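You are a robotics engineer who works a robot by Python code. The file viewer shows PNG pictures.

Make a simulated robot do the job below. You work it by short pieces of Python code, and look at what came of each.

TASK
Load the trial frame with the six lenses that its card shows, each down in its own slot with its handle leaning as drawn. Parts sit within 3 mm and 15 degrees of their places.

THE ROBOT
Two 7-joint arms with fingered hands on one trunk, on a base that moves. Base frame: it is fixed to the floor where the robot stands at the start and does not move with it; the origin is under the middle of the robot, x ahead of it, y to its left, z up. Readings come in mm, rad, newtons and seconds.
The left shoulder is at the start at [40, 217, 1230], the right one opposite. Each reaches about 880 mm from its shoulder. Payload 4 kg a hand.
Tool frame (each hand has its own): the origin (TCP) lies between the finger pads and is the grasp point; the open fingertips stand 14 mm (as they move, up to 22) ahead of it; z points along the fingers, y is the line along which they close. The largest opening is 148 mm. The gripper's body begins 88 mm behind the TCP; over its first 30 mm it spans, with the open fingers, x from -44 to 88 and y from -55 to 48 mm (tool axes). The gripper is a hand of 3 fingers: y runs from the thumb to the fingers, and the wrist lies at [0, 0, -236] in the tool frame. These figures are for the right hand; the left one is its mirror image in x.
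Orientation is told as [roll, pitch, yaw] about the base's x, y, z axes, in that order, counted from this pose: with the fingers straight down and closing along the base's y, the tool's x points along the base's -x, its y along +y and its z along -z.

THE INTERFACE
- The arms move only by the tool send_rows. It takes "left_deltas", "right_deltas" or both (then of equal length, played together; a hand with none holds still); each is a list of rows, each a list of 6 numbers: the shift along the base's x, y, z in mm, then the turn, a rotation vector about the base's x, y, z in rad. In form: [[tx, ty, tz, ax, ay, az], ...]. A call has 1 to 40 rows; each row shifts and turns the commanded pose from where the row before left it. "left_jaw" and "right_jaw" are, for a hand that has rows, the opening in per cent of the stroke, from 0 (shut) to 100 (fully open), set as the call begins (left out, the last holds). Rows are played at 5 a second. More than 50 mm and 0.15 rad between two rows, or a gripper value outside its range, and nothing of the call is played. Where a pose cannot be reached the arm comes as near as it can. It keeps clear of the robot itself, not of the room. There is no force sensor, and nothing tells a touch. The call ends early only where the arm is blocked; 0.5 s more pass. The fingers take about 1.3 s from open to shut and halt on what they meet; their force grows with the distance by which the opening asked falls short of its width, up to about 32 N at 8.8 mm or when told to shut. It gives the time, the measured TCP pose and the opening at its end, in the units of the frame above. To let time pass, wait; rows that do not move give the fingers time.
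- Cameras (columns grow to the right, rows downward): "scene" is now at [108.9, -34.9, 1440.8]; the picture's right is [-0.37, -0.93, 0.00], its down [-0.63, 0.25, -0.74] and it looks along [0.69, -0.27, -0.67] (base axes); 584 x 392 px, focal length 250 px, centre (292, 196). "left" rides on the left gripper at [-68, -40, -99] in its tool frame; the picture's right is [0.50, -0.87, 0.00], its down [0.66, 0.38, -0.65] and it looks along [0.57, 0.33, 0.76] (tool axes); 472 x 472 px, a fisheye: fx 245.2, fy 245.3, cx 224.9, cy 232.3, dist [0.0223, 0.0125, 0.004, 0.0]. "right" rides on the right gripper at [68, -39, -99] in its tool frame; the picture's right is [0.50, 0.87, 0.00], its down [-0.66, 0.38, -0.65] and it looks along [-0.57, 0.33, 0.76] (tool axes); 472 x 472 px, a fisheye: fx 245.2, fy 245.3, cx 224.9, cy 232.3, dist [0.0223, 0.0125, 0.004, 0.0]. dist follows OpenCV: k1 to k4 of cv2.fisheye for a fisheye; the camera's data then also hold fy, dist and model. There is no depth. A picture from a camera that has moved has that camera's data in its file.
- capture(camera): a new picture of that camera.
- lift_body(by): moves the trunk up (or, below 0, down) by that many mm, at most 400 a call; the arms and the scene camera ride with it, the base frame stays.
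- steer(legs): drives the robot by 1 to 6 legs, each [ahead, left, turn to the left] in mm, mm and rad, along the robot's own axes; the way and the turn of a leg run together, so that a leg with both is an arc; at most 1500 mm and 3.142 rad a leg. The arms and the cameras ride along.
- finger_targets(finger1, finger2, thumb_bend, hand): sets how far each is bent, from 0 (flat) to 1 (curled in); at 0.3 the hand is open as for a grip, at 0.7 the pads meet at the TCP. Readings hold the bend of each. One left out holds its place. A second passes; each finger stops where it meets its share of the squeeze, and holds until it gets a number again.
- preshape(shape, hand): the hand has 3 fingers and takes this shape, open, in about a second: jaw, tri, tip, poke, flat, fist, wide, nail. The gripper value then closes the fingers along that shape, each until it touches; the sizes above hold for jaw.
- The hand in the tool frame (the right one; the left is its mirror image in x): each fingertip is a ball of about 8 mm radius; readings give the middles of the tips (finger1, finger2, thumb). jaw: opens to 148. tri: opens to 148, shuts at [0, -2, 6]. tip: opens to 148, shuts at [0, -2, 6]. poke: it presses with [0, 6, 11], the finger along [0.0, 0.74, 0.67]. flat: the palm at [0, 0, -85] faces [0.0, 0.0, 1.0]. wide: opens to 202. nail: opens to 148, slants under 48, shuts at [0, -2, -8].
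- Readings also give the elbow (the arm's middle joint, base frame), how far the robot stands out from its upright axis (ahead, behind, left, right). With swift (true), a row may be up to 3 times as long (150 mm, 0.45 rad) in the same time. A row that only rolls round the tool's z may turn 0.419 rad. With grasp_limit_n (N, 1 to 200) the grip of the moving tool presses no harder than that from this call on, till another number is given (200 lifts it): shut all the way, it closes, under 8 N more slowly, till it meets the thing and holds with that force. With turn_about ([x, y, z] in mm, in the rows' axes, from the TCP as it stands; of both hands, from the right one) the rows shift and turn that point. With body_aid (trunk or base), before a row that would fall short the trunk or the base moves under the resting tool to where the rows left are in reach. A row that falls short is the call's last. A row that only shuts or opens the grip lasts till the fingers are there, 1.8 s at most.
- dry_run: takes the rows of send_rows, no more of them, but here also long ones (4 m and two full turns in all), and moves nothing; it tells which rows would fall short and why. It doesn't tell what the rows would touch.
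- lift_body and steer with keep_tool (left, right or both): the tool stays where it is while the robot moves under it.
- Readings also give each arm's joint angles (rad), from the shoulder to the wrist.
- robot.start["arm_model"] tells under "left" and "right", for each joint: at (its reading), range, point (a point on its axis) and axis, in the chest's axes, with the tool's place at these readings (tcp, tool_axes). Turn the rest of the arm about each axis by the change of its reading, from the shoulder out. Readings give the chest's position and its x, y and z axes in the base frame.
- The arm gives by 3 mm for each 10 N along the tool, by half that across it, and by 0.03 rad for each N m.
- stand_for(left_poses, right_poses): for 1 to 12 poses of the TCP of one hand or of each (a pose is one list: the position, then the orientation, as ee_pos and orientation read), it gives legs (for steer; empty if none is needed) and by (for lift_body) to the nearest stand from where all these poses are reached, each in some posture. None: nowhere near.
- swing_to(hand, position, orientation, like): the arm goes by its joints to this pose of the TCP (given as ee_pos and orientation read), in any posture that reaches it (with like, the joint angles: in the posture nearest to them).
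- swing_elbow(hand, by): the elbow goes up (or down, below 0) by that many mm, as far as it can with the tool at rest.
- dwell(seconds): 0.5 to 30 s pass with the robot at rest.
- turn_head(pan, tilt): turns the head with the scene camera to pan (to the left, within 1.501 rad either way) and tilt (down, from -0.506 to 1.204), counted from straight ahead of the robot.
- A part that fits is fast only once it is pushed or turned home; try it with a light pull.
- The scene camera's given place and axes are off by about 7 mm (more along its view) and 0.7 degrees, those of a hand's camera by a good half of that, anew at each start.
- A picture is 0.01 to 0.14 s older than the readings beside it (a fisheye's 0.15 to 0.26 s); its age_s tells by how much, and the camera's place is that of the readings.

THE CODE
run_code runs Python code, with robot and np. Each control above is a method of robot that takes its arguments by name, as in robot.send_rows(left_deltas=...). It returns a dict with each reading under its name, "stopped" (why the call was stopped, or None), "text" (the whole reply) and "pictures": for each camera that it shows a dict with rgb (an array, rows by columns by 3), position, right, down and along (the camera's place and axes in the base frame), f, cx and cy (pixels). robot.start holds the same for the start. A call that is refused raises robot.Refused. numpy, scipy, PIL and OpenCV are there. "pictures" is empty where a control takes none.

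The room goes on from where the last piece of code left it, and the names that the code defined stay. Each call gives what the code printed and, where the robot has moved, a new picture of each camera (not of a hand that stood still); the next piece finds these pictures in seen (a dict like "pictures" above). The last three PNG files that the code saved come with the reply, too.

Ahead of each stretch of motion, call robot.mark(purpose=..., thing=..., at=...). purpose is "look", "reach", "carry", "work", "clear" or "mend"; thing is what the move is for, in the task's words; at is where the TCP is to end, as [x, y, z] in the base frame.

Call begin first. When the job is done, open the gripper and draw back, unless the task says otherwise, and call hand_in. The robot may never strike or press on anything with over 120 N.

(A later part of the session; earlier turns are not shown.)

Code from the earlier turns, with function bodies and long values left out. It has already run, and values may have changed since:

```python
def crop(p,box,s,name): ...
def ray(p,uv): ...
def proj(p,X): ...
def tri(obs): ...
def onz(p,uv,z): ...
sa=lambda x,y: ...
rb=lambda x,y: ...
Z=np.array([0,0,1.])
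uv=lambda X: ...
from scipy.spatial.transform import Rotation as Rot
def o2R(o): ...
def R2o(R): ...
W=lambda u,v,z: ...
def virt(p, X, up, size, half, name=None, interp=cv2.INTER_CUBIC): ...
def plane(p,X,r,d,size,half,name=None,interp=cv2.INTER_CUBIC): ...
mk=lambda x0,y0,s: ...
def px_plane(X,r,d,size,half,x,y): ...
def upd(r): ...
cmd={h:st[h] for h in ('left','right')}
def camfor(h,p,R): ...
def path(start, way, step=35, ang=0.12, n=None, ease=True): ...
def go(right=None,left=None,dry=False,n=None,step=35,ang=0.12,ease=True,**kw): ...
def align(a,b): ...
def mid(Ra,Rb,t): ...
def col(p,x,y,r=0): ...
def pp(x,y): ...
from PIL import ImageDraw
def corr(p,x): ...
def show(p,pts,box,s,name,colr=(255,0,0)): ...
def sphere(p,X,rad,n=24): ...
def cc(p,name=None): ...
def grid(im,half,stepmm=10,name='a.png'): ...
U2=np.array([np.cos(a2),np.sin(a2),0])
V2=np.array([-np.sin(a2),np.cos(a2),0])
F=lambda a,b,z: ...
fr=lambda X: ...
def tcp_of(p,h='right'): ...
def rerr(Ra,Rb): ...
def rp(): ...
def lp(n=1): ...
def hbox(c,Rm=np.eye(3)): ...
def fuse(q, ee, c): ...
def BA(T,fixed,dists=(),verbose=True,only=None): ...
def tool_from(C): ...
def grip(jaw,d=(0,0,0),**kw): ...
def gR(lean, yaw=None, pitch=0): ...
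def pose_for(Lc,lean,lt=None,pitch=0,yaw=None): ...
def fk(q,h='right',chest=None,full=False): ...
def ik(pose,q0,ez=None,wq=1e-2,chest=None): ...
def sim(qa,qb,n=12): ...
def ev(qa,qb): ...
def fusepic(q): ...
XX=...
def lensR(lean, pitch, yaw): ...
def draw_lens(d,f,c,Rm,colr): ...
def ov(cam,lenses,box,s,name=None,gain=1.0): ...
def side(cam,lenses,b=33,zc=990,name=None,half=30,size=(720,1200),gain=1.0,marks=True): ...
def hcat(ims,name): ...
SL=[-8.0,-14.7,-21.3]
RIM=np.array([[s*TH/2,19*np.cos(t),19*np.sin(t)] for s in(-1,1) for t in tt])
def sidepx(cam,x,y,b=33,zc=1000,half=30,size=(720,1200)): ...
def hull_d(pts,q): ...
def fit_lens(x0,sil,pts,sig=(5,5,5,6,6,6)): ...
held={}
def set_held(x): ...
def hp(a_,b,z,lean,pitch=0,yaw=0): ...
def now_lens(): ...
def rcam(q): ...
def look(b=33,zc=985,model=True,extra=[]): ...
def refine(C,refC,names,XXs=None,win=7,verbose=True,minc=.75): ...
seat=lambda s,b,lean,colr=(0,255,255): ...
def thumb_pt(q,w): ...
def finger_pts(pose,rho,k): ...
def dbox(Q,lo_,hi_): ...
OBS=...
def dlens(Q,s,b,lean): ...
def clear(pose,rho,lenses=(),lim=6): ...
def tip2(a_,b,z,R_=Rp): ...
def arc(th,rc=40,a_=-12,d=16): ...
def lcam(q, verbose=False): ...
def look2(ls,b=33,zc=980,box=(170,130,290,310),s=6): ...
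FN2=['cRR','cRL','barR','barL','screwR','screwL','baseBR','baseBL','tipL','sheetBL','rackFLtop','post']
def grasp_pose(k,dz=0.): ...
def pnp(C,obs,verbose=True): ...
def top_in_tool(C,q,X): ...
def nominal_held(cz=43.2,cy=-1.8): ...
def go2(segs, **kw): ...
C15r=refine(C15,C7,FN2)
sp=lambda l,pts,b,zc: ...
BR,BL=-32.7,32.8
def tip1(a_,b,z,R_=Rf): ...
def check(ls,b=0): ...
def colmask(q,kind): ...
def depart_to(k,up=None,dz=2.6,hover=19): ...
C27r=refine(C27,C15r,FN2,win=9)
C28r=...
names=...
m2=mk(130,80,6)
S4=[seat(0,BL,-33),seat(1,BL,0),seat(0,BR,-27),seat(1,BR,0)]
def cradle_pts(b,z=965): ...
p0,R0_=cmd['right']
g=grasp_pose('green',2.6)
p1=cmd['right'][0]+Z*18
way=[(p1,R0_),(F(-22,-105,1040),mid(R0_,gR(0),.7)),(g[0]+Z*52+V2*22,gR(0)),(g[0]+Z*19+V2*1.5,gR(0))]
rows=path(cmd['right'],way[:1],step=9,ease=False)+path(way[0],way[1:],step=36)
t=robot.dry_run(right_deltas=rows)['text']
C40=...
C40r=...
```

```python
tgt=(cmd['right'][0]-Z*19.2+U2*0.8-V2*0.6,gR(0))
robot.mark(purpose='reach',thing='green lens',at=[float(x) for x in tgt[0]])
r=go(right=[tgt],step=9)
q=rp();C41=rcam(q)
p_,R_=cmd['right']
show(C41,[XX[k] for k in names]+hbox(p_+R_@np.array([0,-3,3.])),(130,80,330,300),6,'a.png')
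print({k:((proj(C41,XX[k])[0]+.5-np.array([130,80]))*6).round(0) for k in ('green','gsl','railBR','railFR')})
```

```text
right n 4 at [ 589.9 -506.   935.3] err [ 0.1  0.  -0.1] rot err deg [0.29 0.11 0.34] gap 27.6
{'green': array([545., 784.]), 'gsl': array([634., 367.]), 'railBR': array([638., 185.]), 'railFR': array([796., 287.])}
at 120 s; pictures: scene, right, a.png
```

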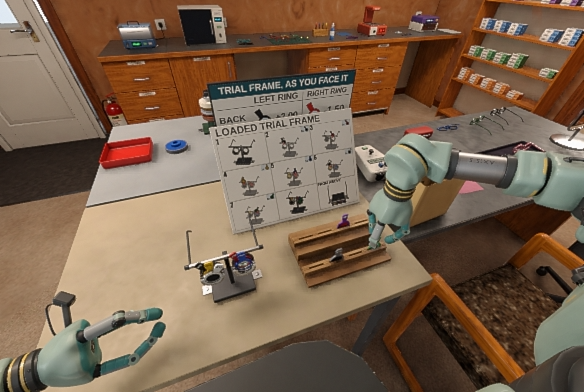

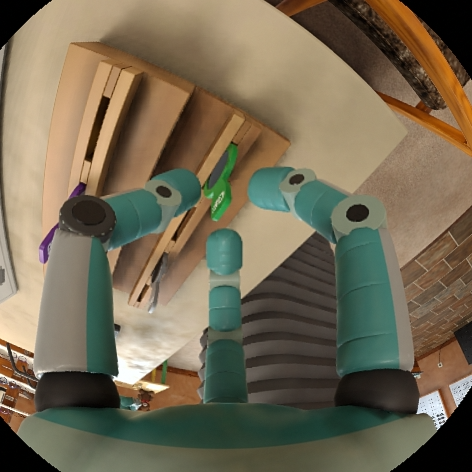

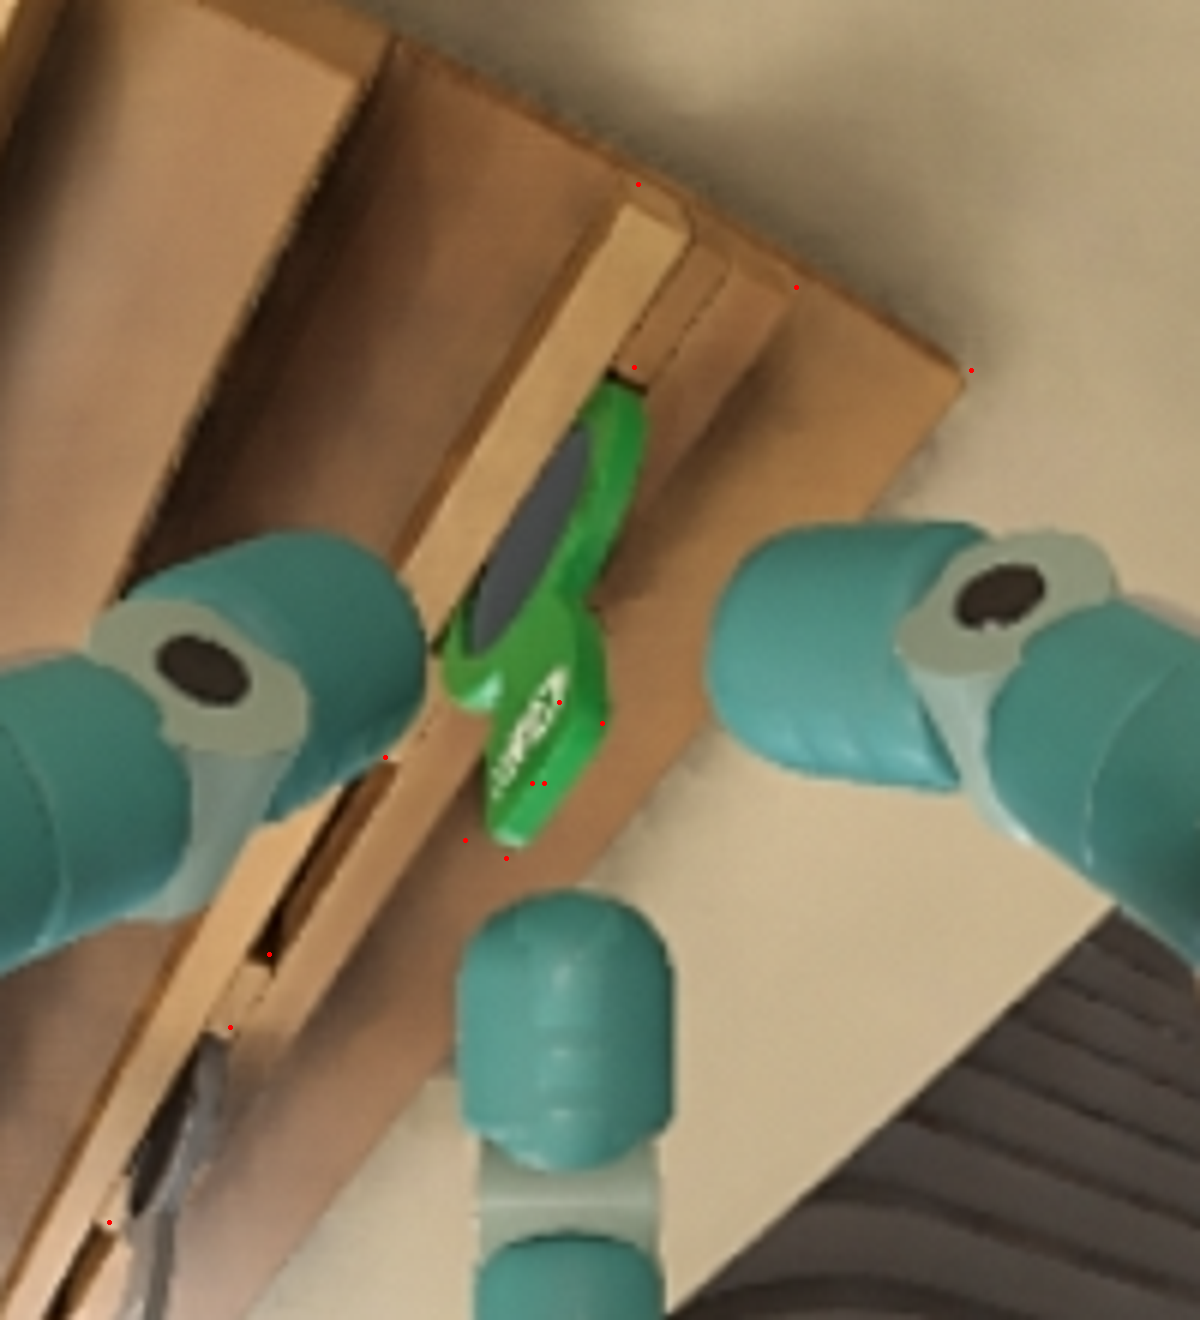

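```python
r=grip(0,grasp_limit_n=12)
assert 2.5<r['right_finger_gap']<6
nominal_held(45.3,-1.5);held['R']=gR(0).T@lensR(0,2.5,-1)
oth=[(0,BL,-33),(1,BL,0),(0,BR,-27),(1,BR,0),(2,BL,29)]
p0=cmd['right'][0]
way=[(p0+Z*36,gR(0)),hp(-30,-335,965,4),hp(-32,-200,990,15),hp(-31,-75,997,28),hp(-23,BR,990,31)]
rows=path(cmd['right'],way[:1],step=9.5,ease=False)+path(way[0],way[1:],step=32)
t=robot.dry_run(right_deltas=rows)['text'];print(len(rows),t)
p_,R_=cmd['right'];worst={}
for rw in rows:
    p_=p_+np.array(rw[:3]);R_=Rot.from_rotvec(rw[3:]).as_matrix()@R_
    for k,v in clear((p_,R_),10.2,oth,lim=15).items(): worst[k]=min(v,worst.get(k,99))
    c_=p_+R_@held['c'];Q=np.array([fr(x) for x in c_+RIM@(R_@held['R']).T])
    for n,(l_,h_) in list(OBS.items())+[('grey',((-32,-282,880),(-24,-242,932)))]:
        d=dbox(Q,l_,h_).min()
        if d<40: worst['lens-'+n]=min(round(d,1),worst.get('lens-'+n,99))
print(worst)
if t.startswith('every row') and min(worst.values())>4:
    robot.mark(purpose='carry',thing='green lens',at=[float(x) for x in hp(SL[2],BR,963,30)[0]])
    r=go2([(way[:1],9.5,False),(way[1:],32,True)])
    C42,l42=look(b=BR,zc=990)
```

```text
gap 4.2 [[6.7, 5.3, 4.2], [-6.5, 4.7, 4.0], [1.0, -8.6, 5.6]] [0.71, 0.71, 0.69] [ 590.1 -505.9  934.9] None
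19 every row is in reach
right fingertips at the last pose, as now bent (base frame): [[622.0, -80.0, 1022.0], [621.0, -70.0, 1028.0], [635.0, -72.0, 1024.0]]
{'lens-grey': np.float64(27.7), 'lens-bar': np.float64(18.5), 'lens-knobR': np.float64(21.7), 'lens-tmplR': np.float64(24.7), 'lens-cradR': np.float64(6.0), 'lens-post': np.float64(26.0), 'th-lens1R': 12.9, 'lens-cradL': np.float64(29.2)}
n 19 at [ -28.   -54.2 1027.7] err [-1.5  1.8 -1. ] gap 4.2 [[6.7, 5.3, 4.2], [-6.5, 4.7, 4.0], [1.0, -8.6, 5.6]]
at 126 s; pictures: scene, right, a.png, b.png
```

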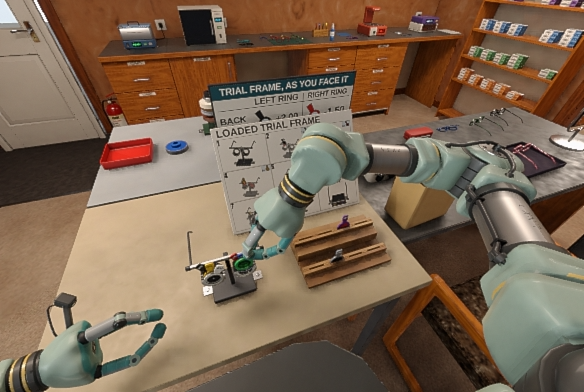

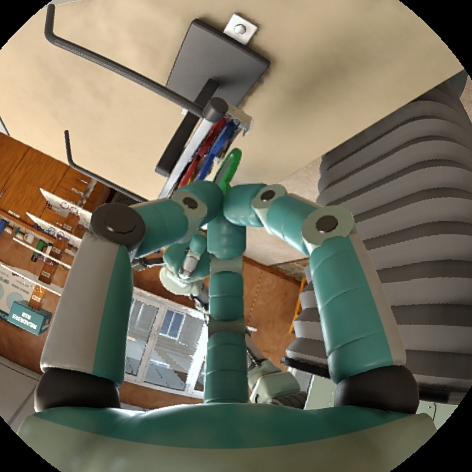

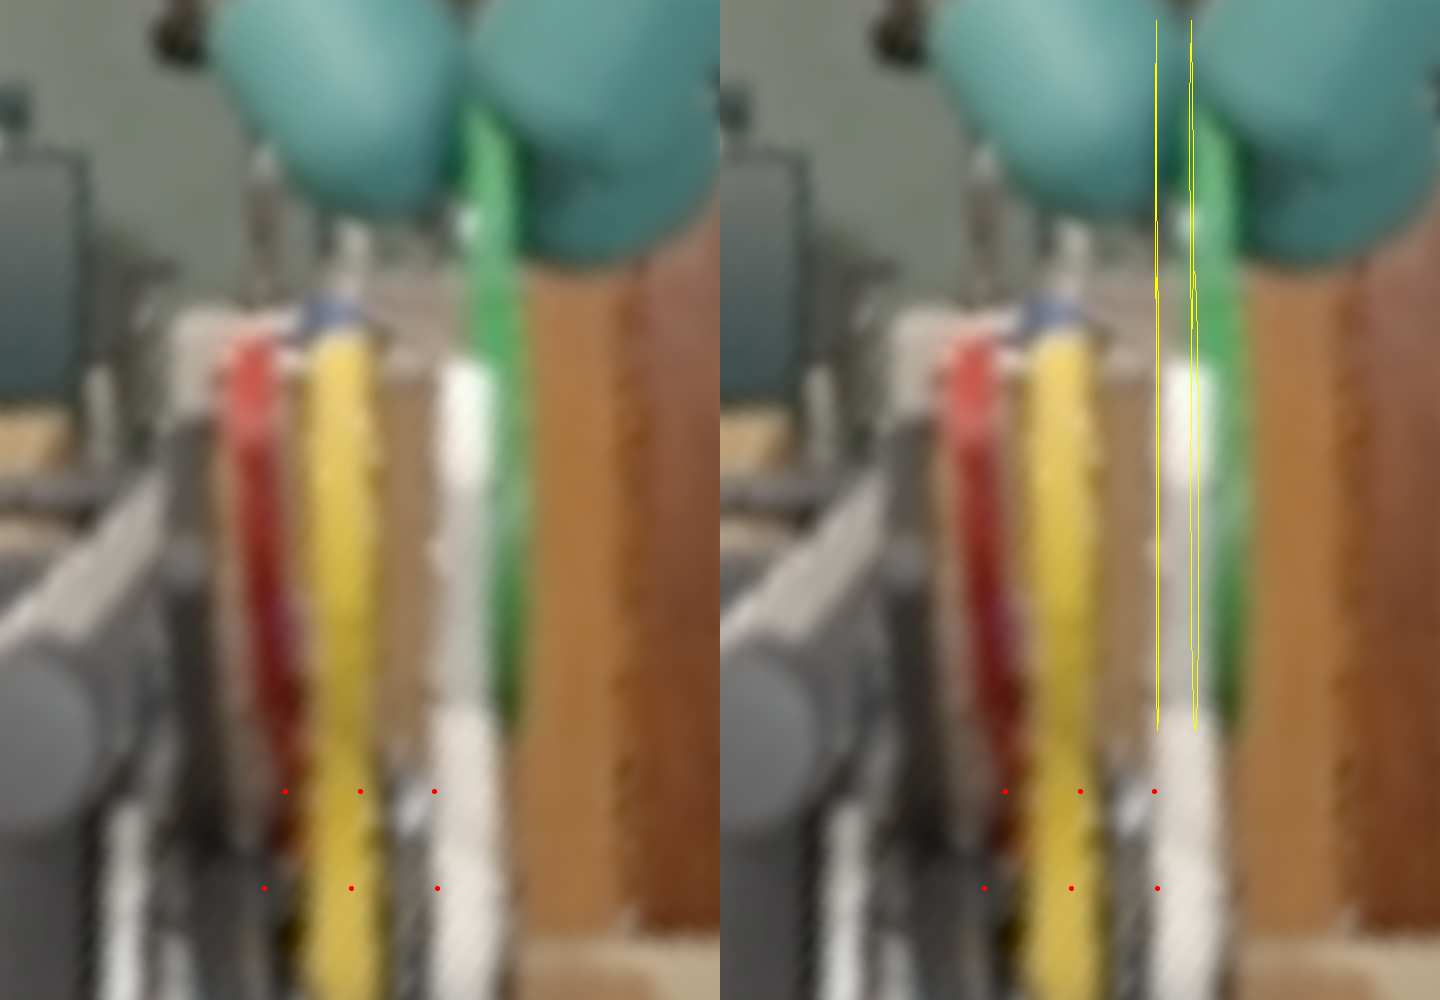

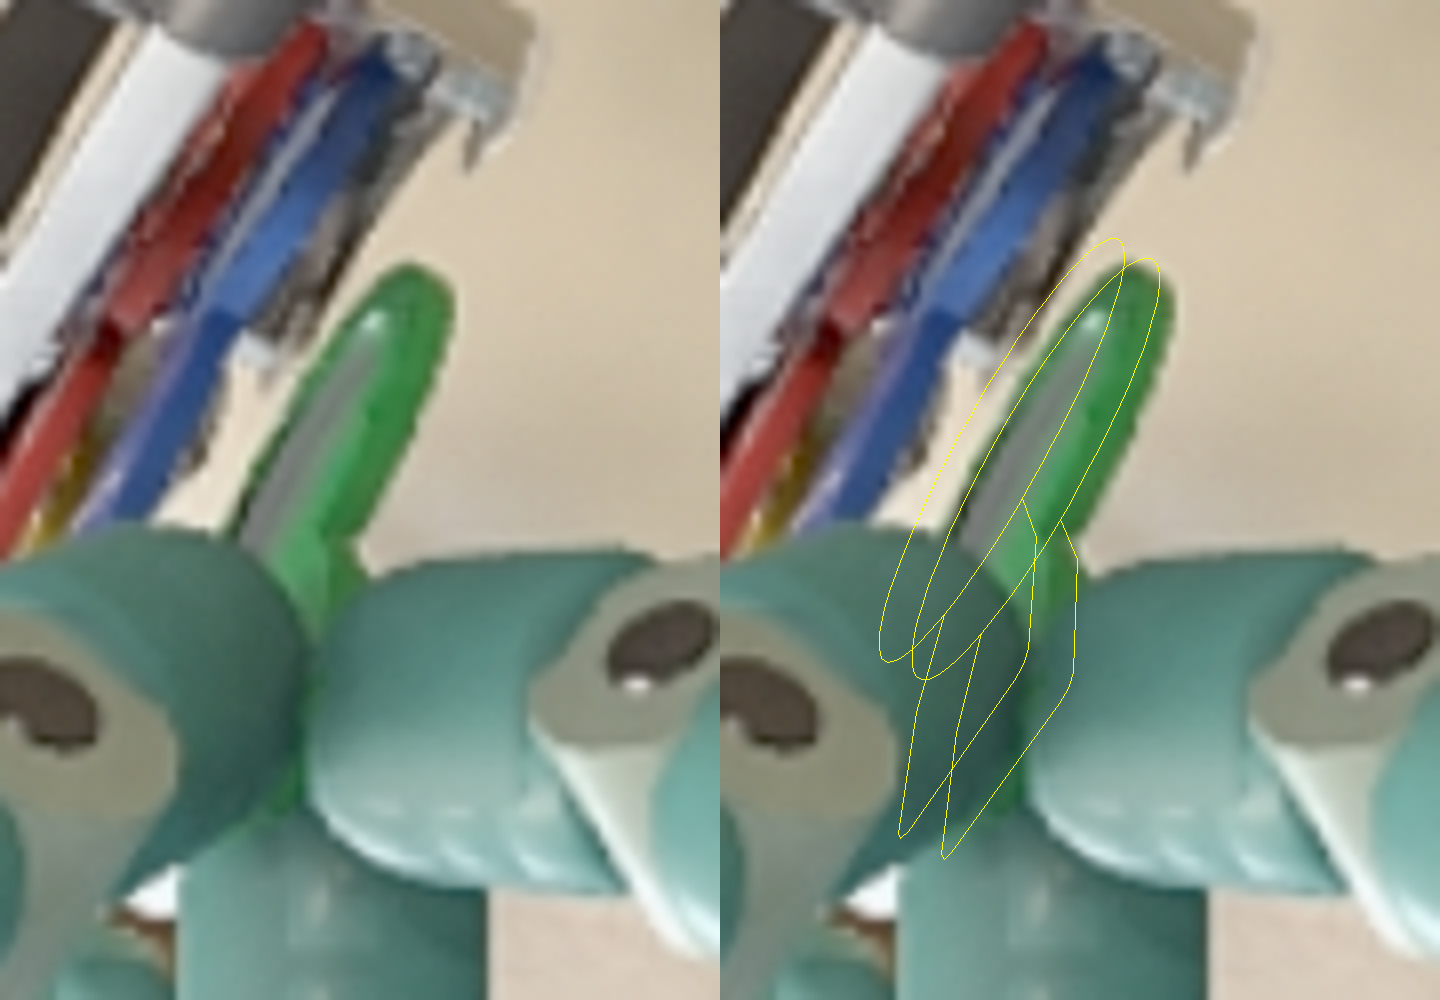

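```python
C42r=refine(C42,C27r,FN2,win=9)
C42s=refine(C42,C28r,FN2,win=9)
C42t=refine(C42,C15r,FN2,win=9)
for c in (C42r,C42s,C42t): print((fr(tool_from(c)[0])-fr(cmd['right'][0])).round(1))
S5=S4+[seat(2,BL,29)]
ims=[]
for c in (C42,C42r):
    im=ov(c,[seat(0,BR,-27),seat(1,BR,0),seat(2,BR,30,(255,0,255))],(160,10,280,200),5,gain=1.3);d=ImageDraw.Draw(im)
    for k in FN2:
        u_=(proj(c,XX[k])[0]+.5-np.array([160,10]))*5;d.ellipse([u_[0]-3,u_[1]-3,u_[0]+3,u_[1]+3],fill=(255,0,0))
    ims.append(im)
hcat(ims,'a.png')
sc_=robot.capture(camera='scene')['pictures']['scene'];sc_['cam']='scene';Cs=cc(sc_)
hcat([ov(Cs,[],(205,235,280,295),9,gain=1.4),ov(Cs,[seat(1,BL,0),seat(2,BL,29),(F(-26.7,BR,989),lensR(31,1.5,0),(255,255,0))],(205,235,280,295),9,gain=1.4)],'c.png')
```

```text
cam shift [-0.3 -0.1 -2. ] [('screwR', 0.93, np.float64(0.8)), ('baseBR', 0.8, np.float64(12.8)), ('tipL', 0.93, np.float64(0.8))]
cam shift [ 0.1  1.4 -0.2] [('cRR', 0.83, np.float64(6.5)), ('screwR', 0.93, np.float64(2.5)), ('tipL', 0.93, np.float64(1.0))]
cam shift [-0.5 -0.1 -2. ] [('screwR', 0.77, np.float64(0.9)), ('baseBR', 0.92, np.float64(3.1)), ('tipL', 0.81, np.float64(0.8))]
[-1.   0.9 -2.8]
[-0.5  2.4 -1. ]
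[-1.2  0.8 -2.8]
at 126 s; pictures: a.png, c.png
```

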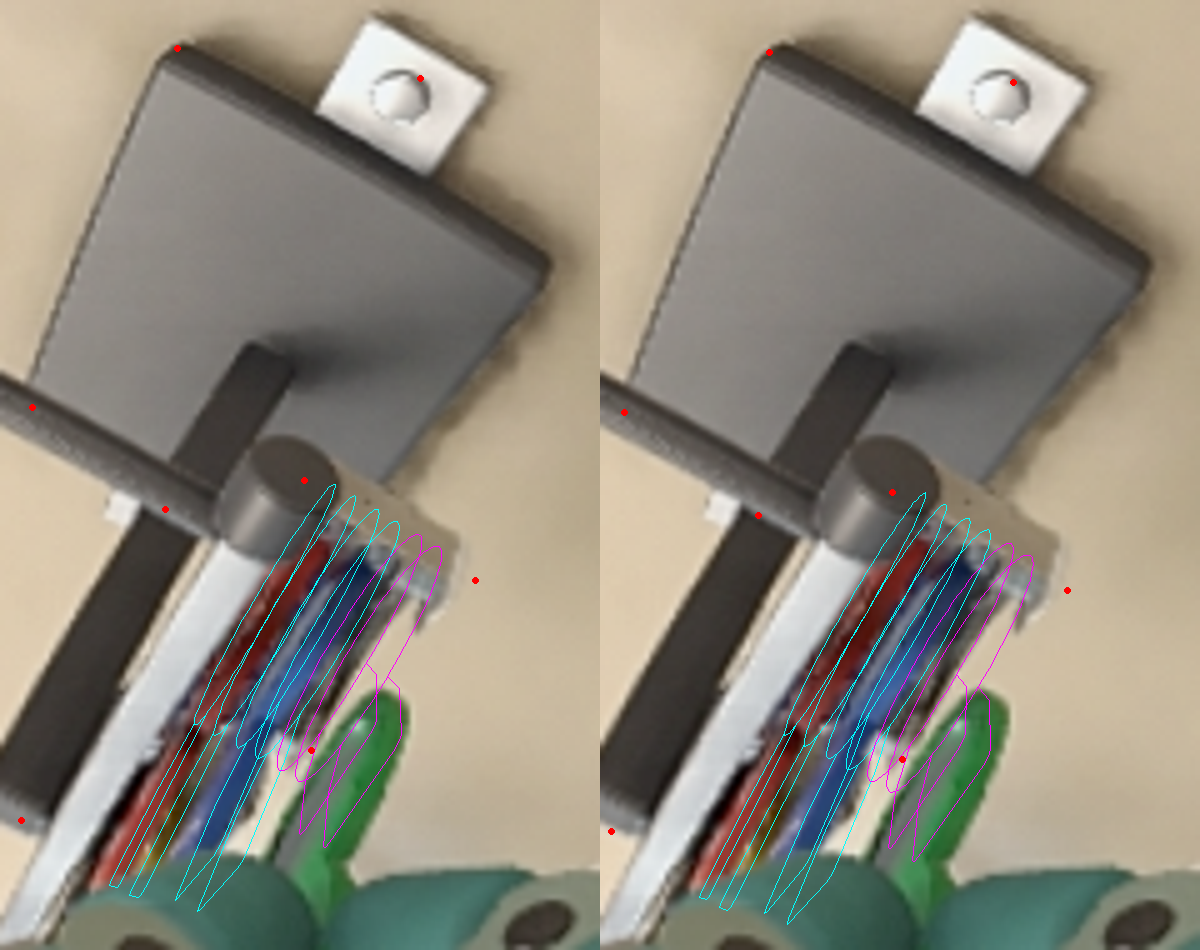

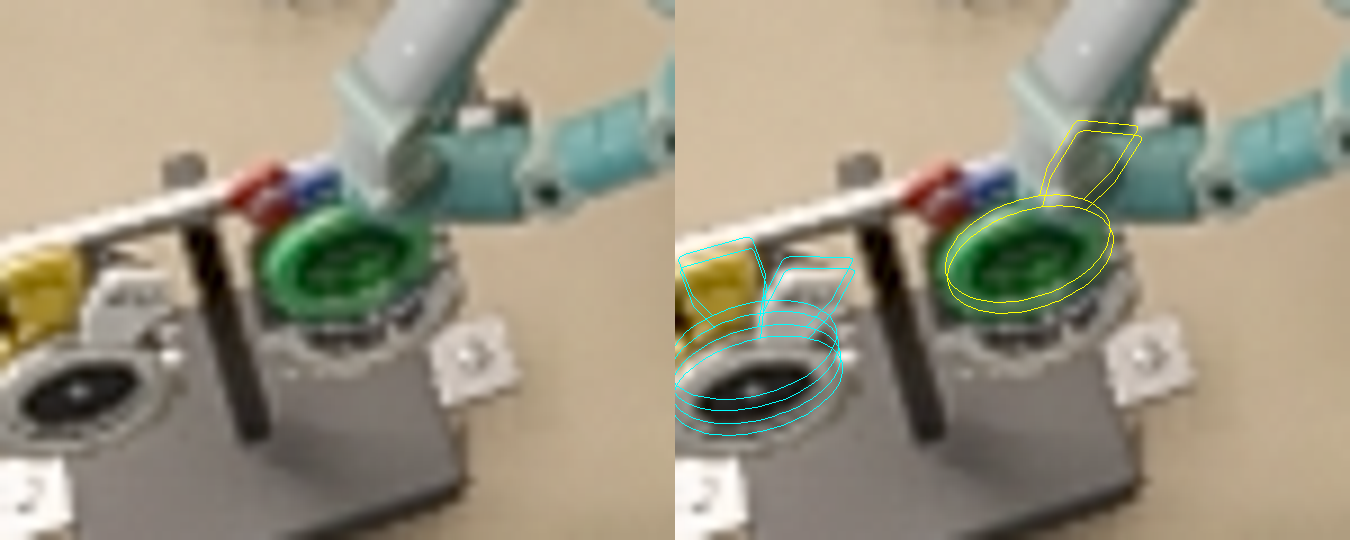

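```python
held['c']=np.array([0,0.8,45.3]);held['R']=gR(0).T@lensR(0,3.8,-1)
print(clear(hp(-21.4,BR,962,30),10.2,oth),clear(hp(-21.4,BR,975,31.5),10.2,oth))
r=go(right=[hp(-22,BR,984,31.5),hp(-21.4,BR,975.5,31.5)],step=5)
C43,l43=look(b=BR,zc=985)
```

```text
{'f2-lens1R': 4.3, 'th-bar': 3.1, 'th-lens1R': 3.3} {'th-lens1R': 4.5}
right n 5 at [ 605.4 -189.2 1013.4] err [ 0.3  0.5 -0.7] rot err deg [-0.03  0.05 -0.  ] gap 4.0
at 128 s; pictures: scene, right, a.png, b.png
```

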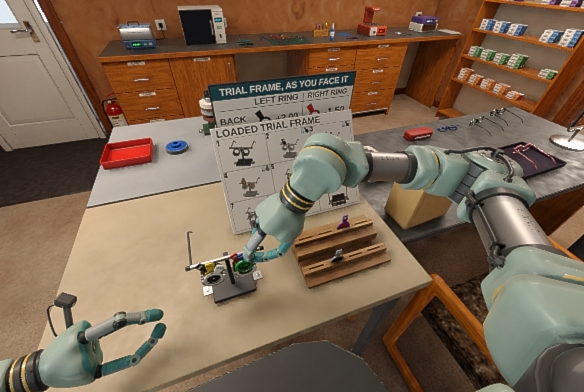

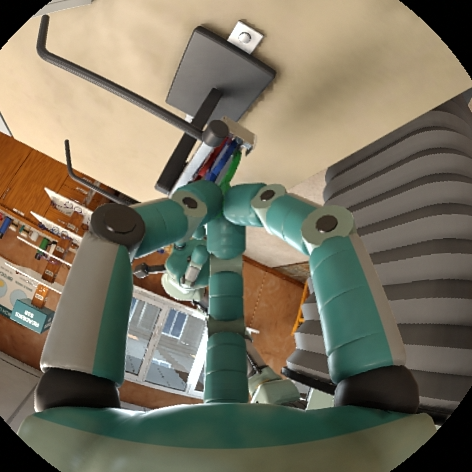

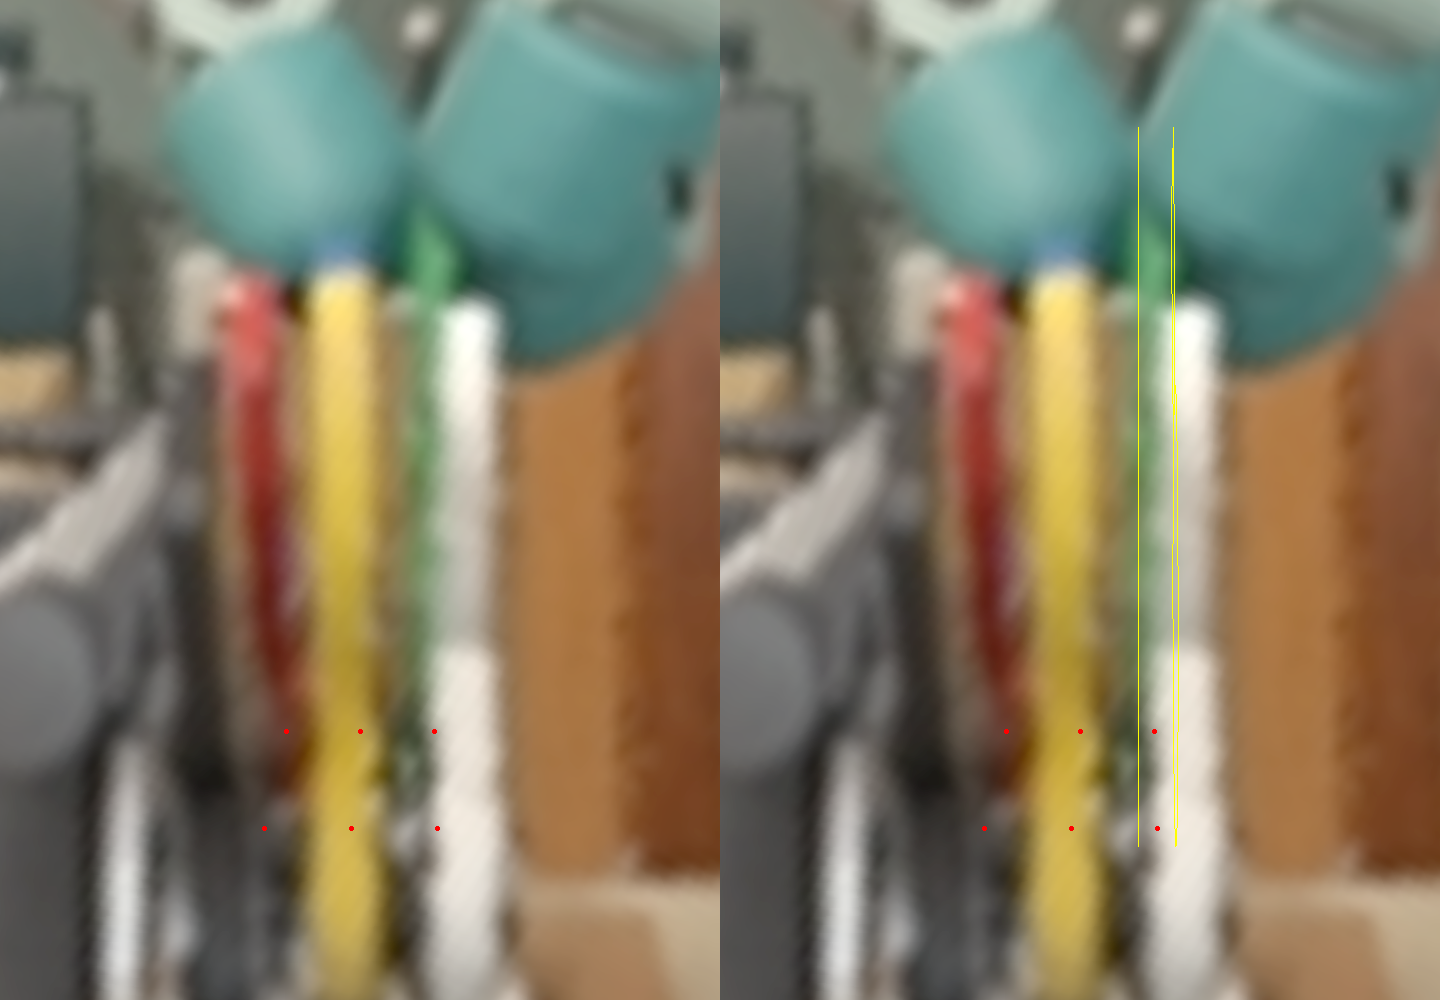

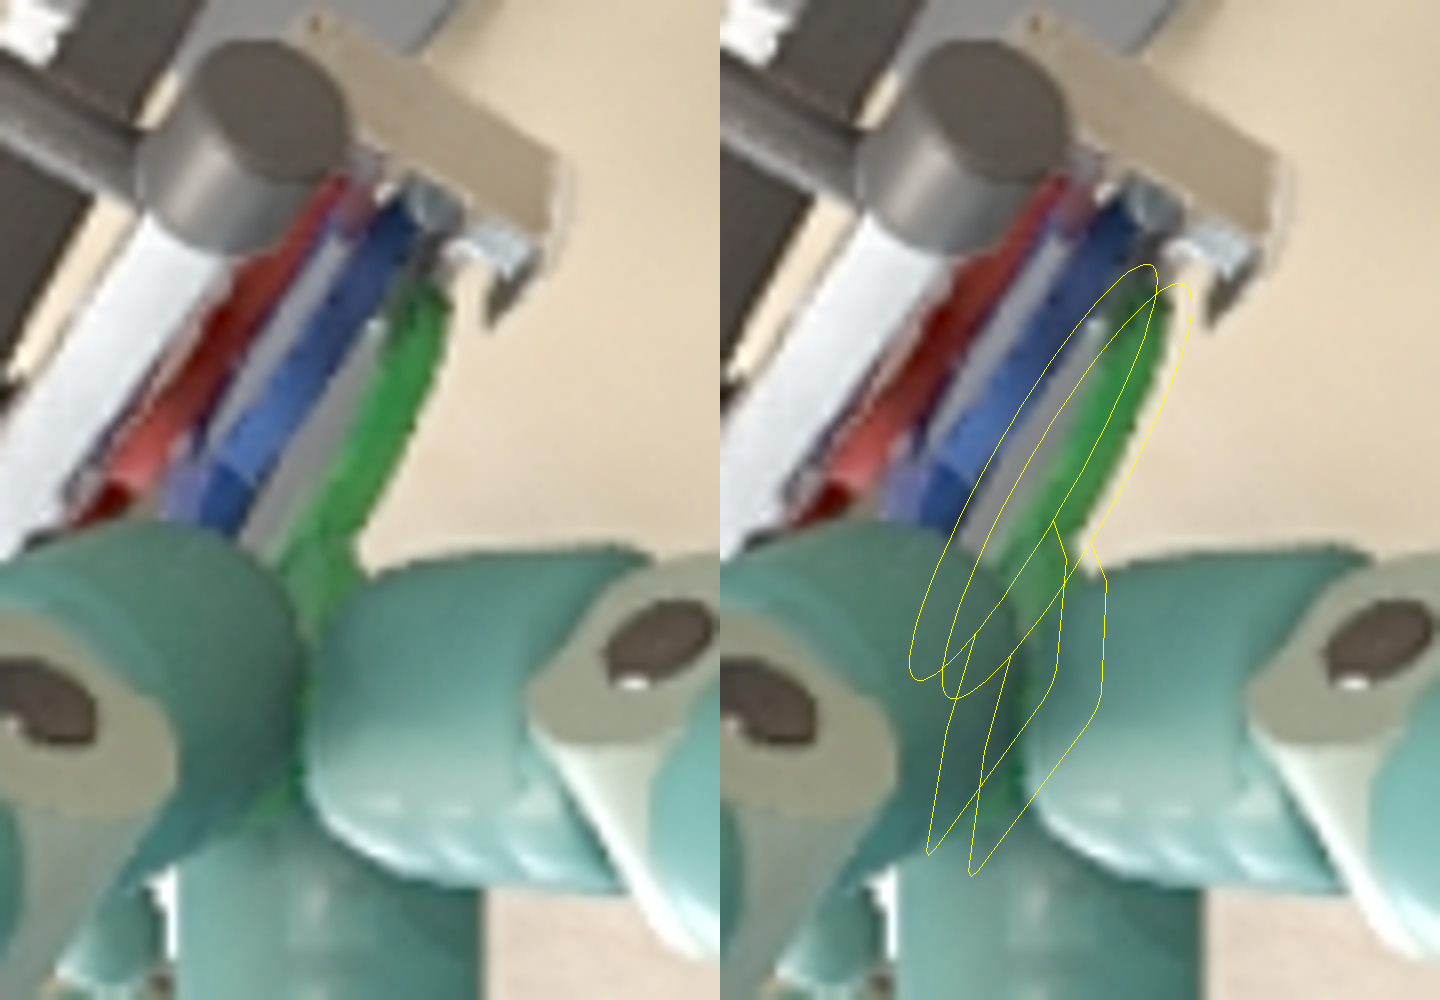

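```python
box=(215,115,275,185);s=12
im=ov(C43,[(*now_lens(),(255,255,0)),seat(2,BR,30,(255,0,255)),seat(1,BR,0)],box,s,gain=1.4);d=ImageDraw.Draw(im)
for u_ in proj(C43,[F(a_,bb,965) for a_ in (-24,-21.3,-18.7,-14.7) for bb in (BR-17,BR-20,BR-23)]):
    X_,Y_=(u_+.5-np.array(box[:2]))*s;d.ellipse([X_-3,Y_-3,X_+3,Y_+3],fill=(255,0,0))
hcat([ov(C43,[],box,s,gain=1.4),im],'a.png')
sc_=robot.capture(camera='scene')['pictures']['scene'];sc_['cam']='scene';Cs=cc(sc_)
hcat([ov(Cs,[],(205,235,280,295),9,gain=1.4),ov(Cs,[seat(1,BL,0),seat(2,BL,29),(*now_lens(),(255,255,0))],(205,235,280,295),9,gain=1.4)],'c.png')
```

```text
at 128 s; pictures: a.png, c.png
```

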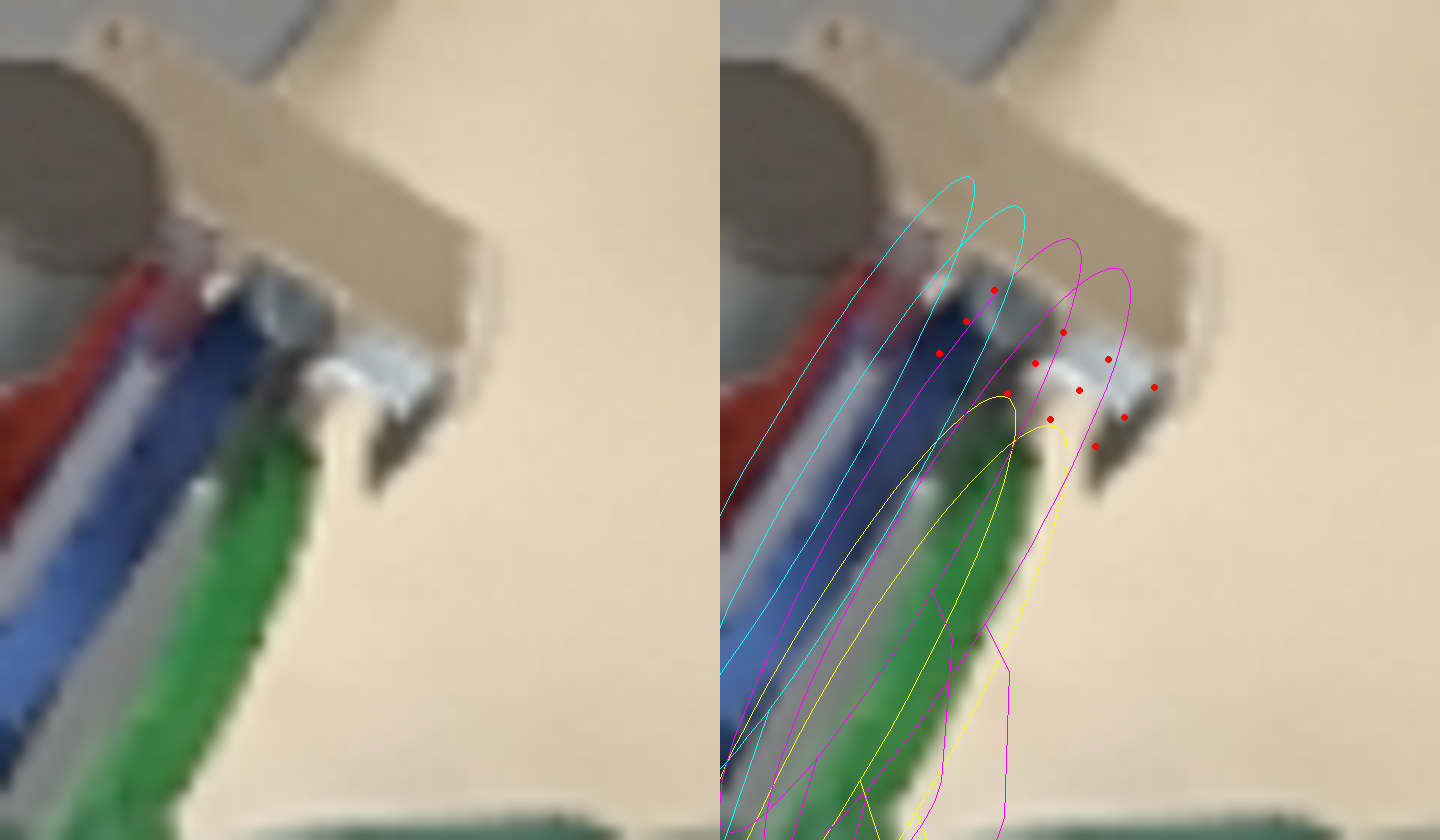

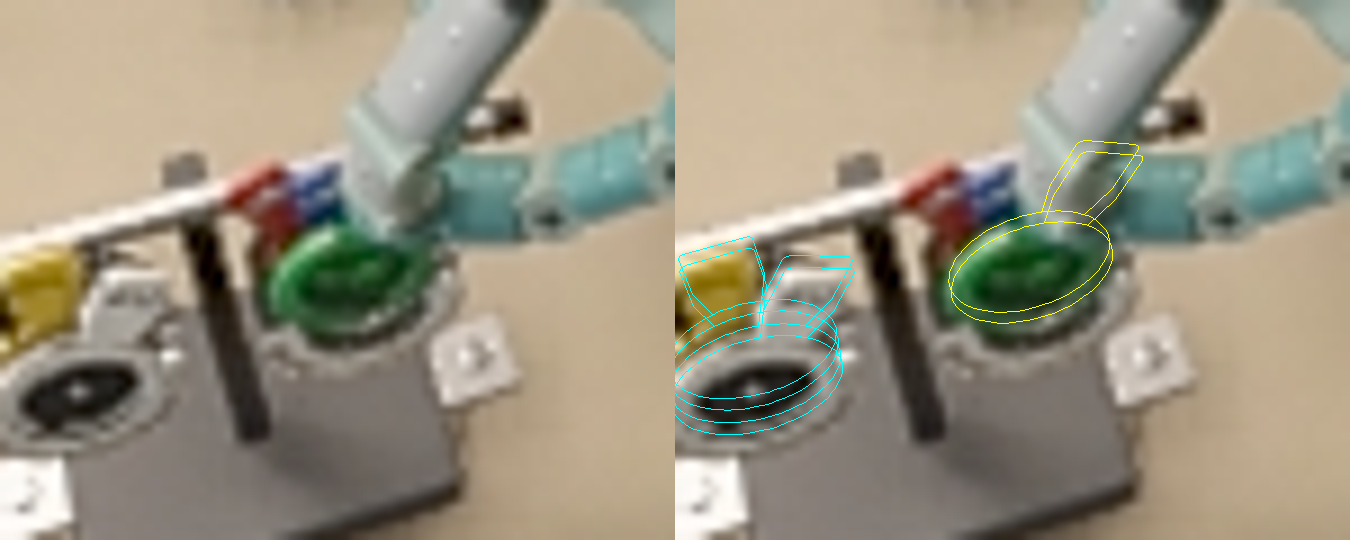

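```python
r=go(right=[hp(-22.2,BR-0.4,973.5,31.5),hp(-22.2,BR-0.4,967,31)],step=3);print(r['right_fingertips'])
C44,l44=look(b=BR,zc=985)
```

```text
right n 5 at [ 604.6 -190.1 1006. ] err [ 0.3 -0.3  0.2] rot err deg [-0.1  -0.06  0.05] gap 4.0
[[6.7, 5.3, 4.2], [-6.5, 4.7, 4.0], [1.0, -8.6, 5.6]]
at 129 s; pictures: scene, right, a.png, b.png
```

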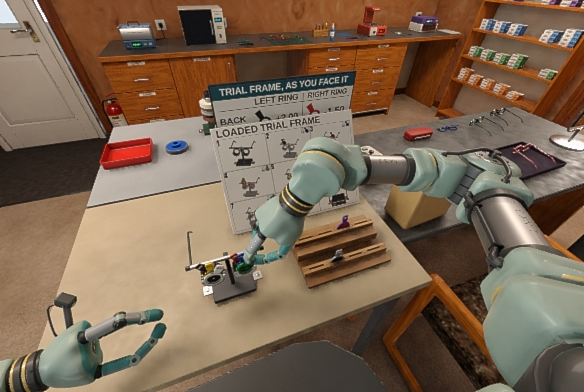

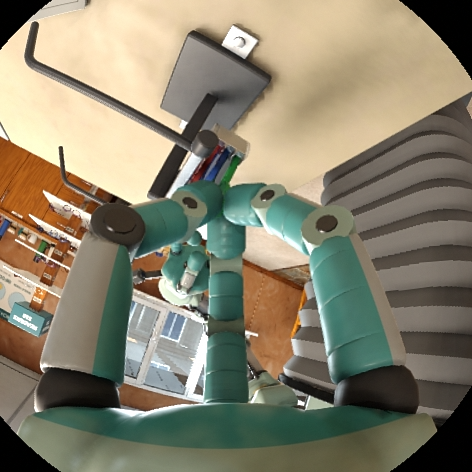

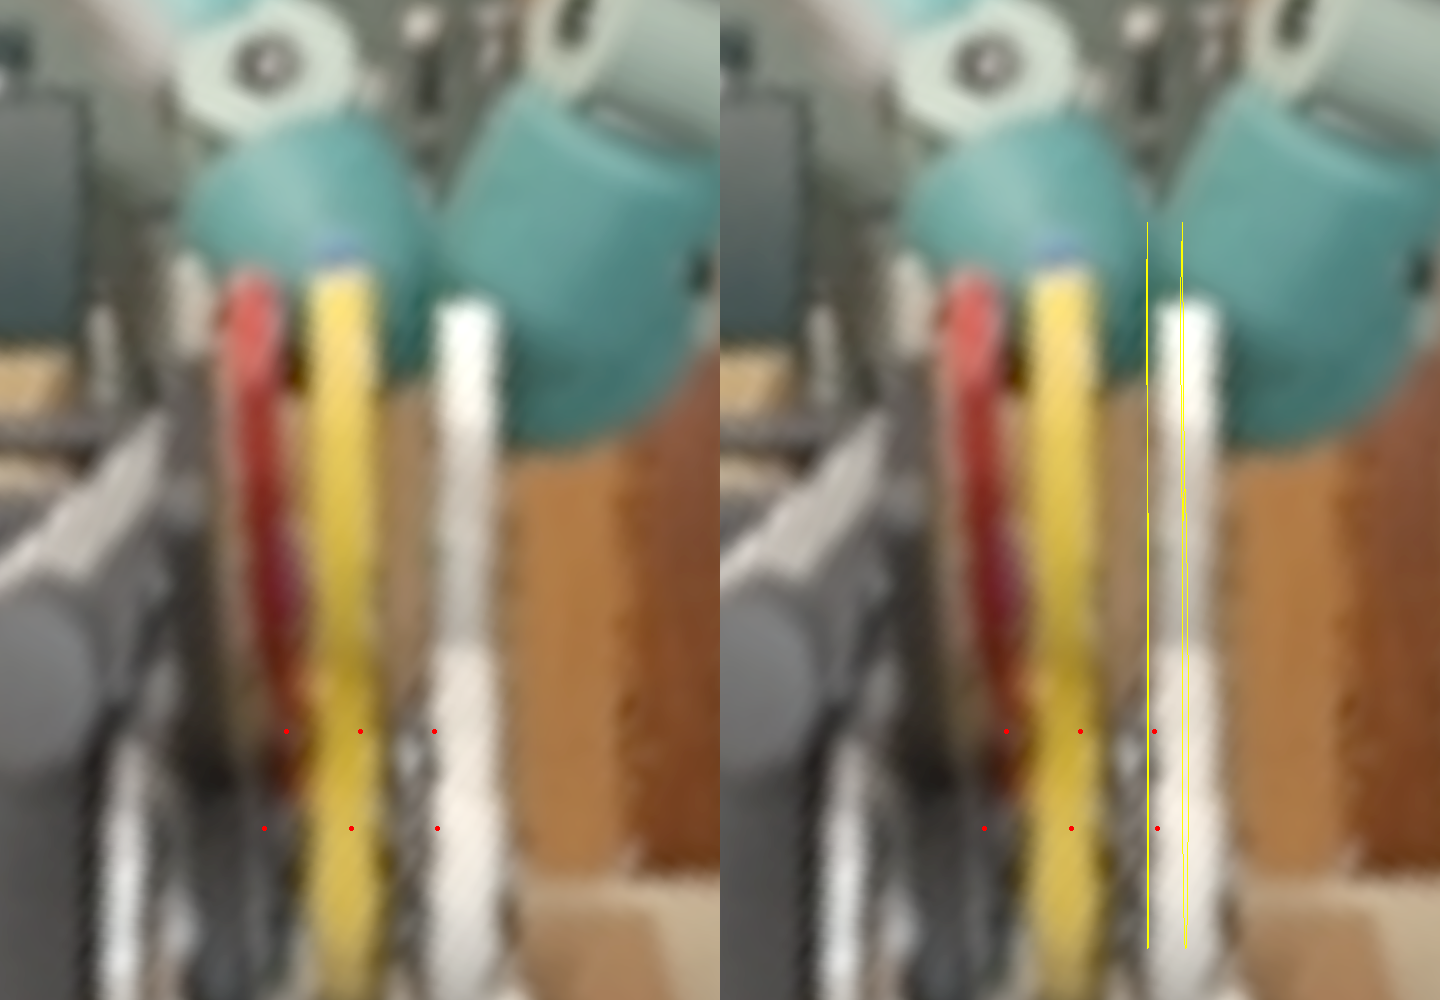

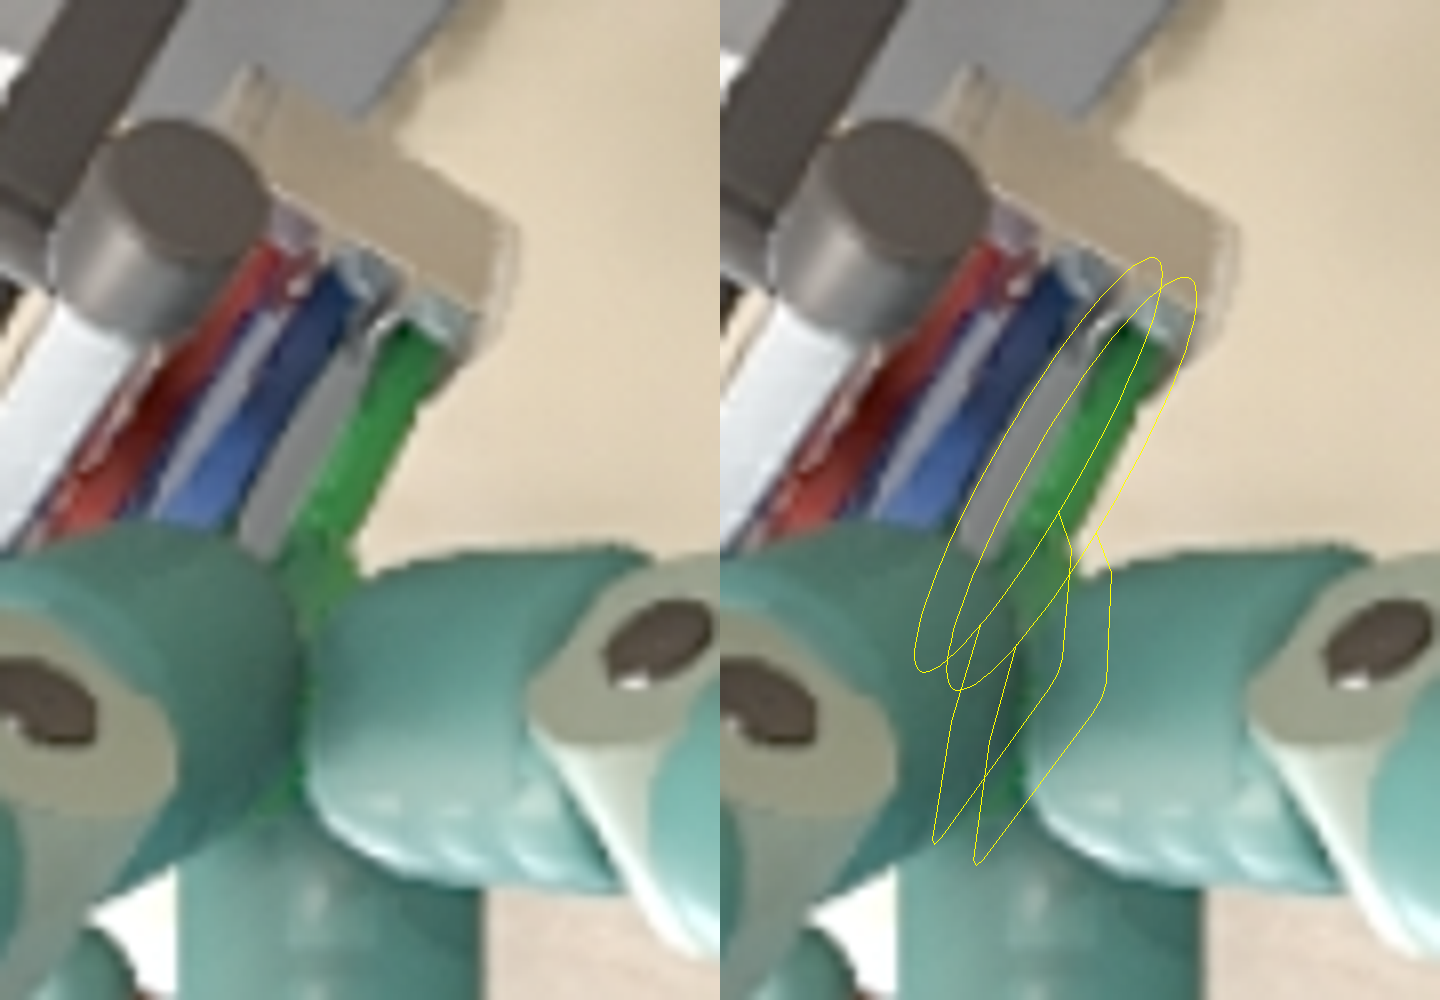

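```python
print(clear(hp(-21.9,BR-0.4,961,29),10.2,oth))
r=go(right=[hp(-21.9,BR-0.3,961,29.2)],step=2.5);print(r['right_fingertips'])
C45,l45=look(b=BR,zc=985)
hcat([ov(c,[],(185,115,275,240),8,gain=1.5) for c in (C44,C45)],'c.png')
```

```text
{'f2-lens1R': 4.7, 'th-bar': 3.3, 'th-lens1R': 3.1}
right n 4 at [ 604.1 -189.  1002.5] err [-0.6 -0.6  2. ] rot err deg [0.26 0.1  0.05] gap 4.0
[[6.0, 5.1, 3.7], [-6.5, 4.7, 4.0], [1.0, -8.6, 5.6]]
at 130 s; pictures: scene, right, a.png, b.png, c.png
```

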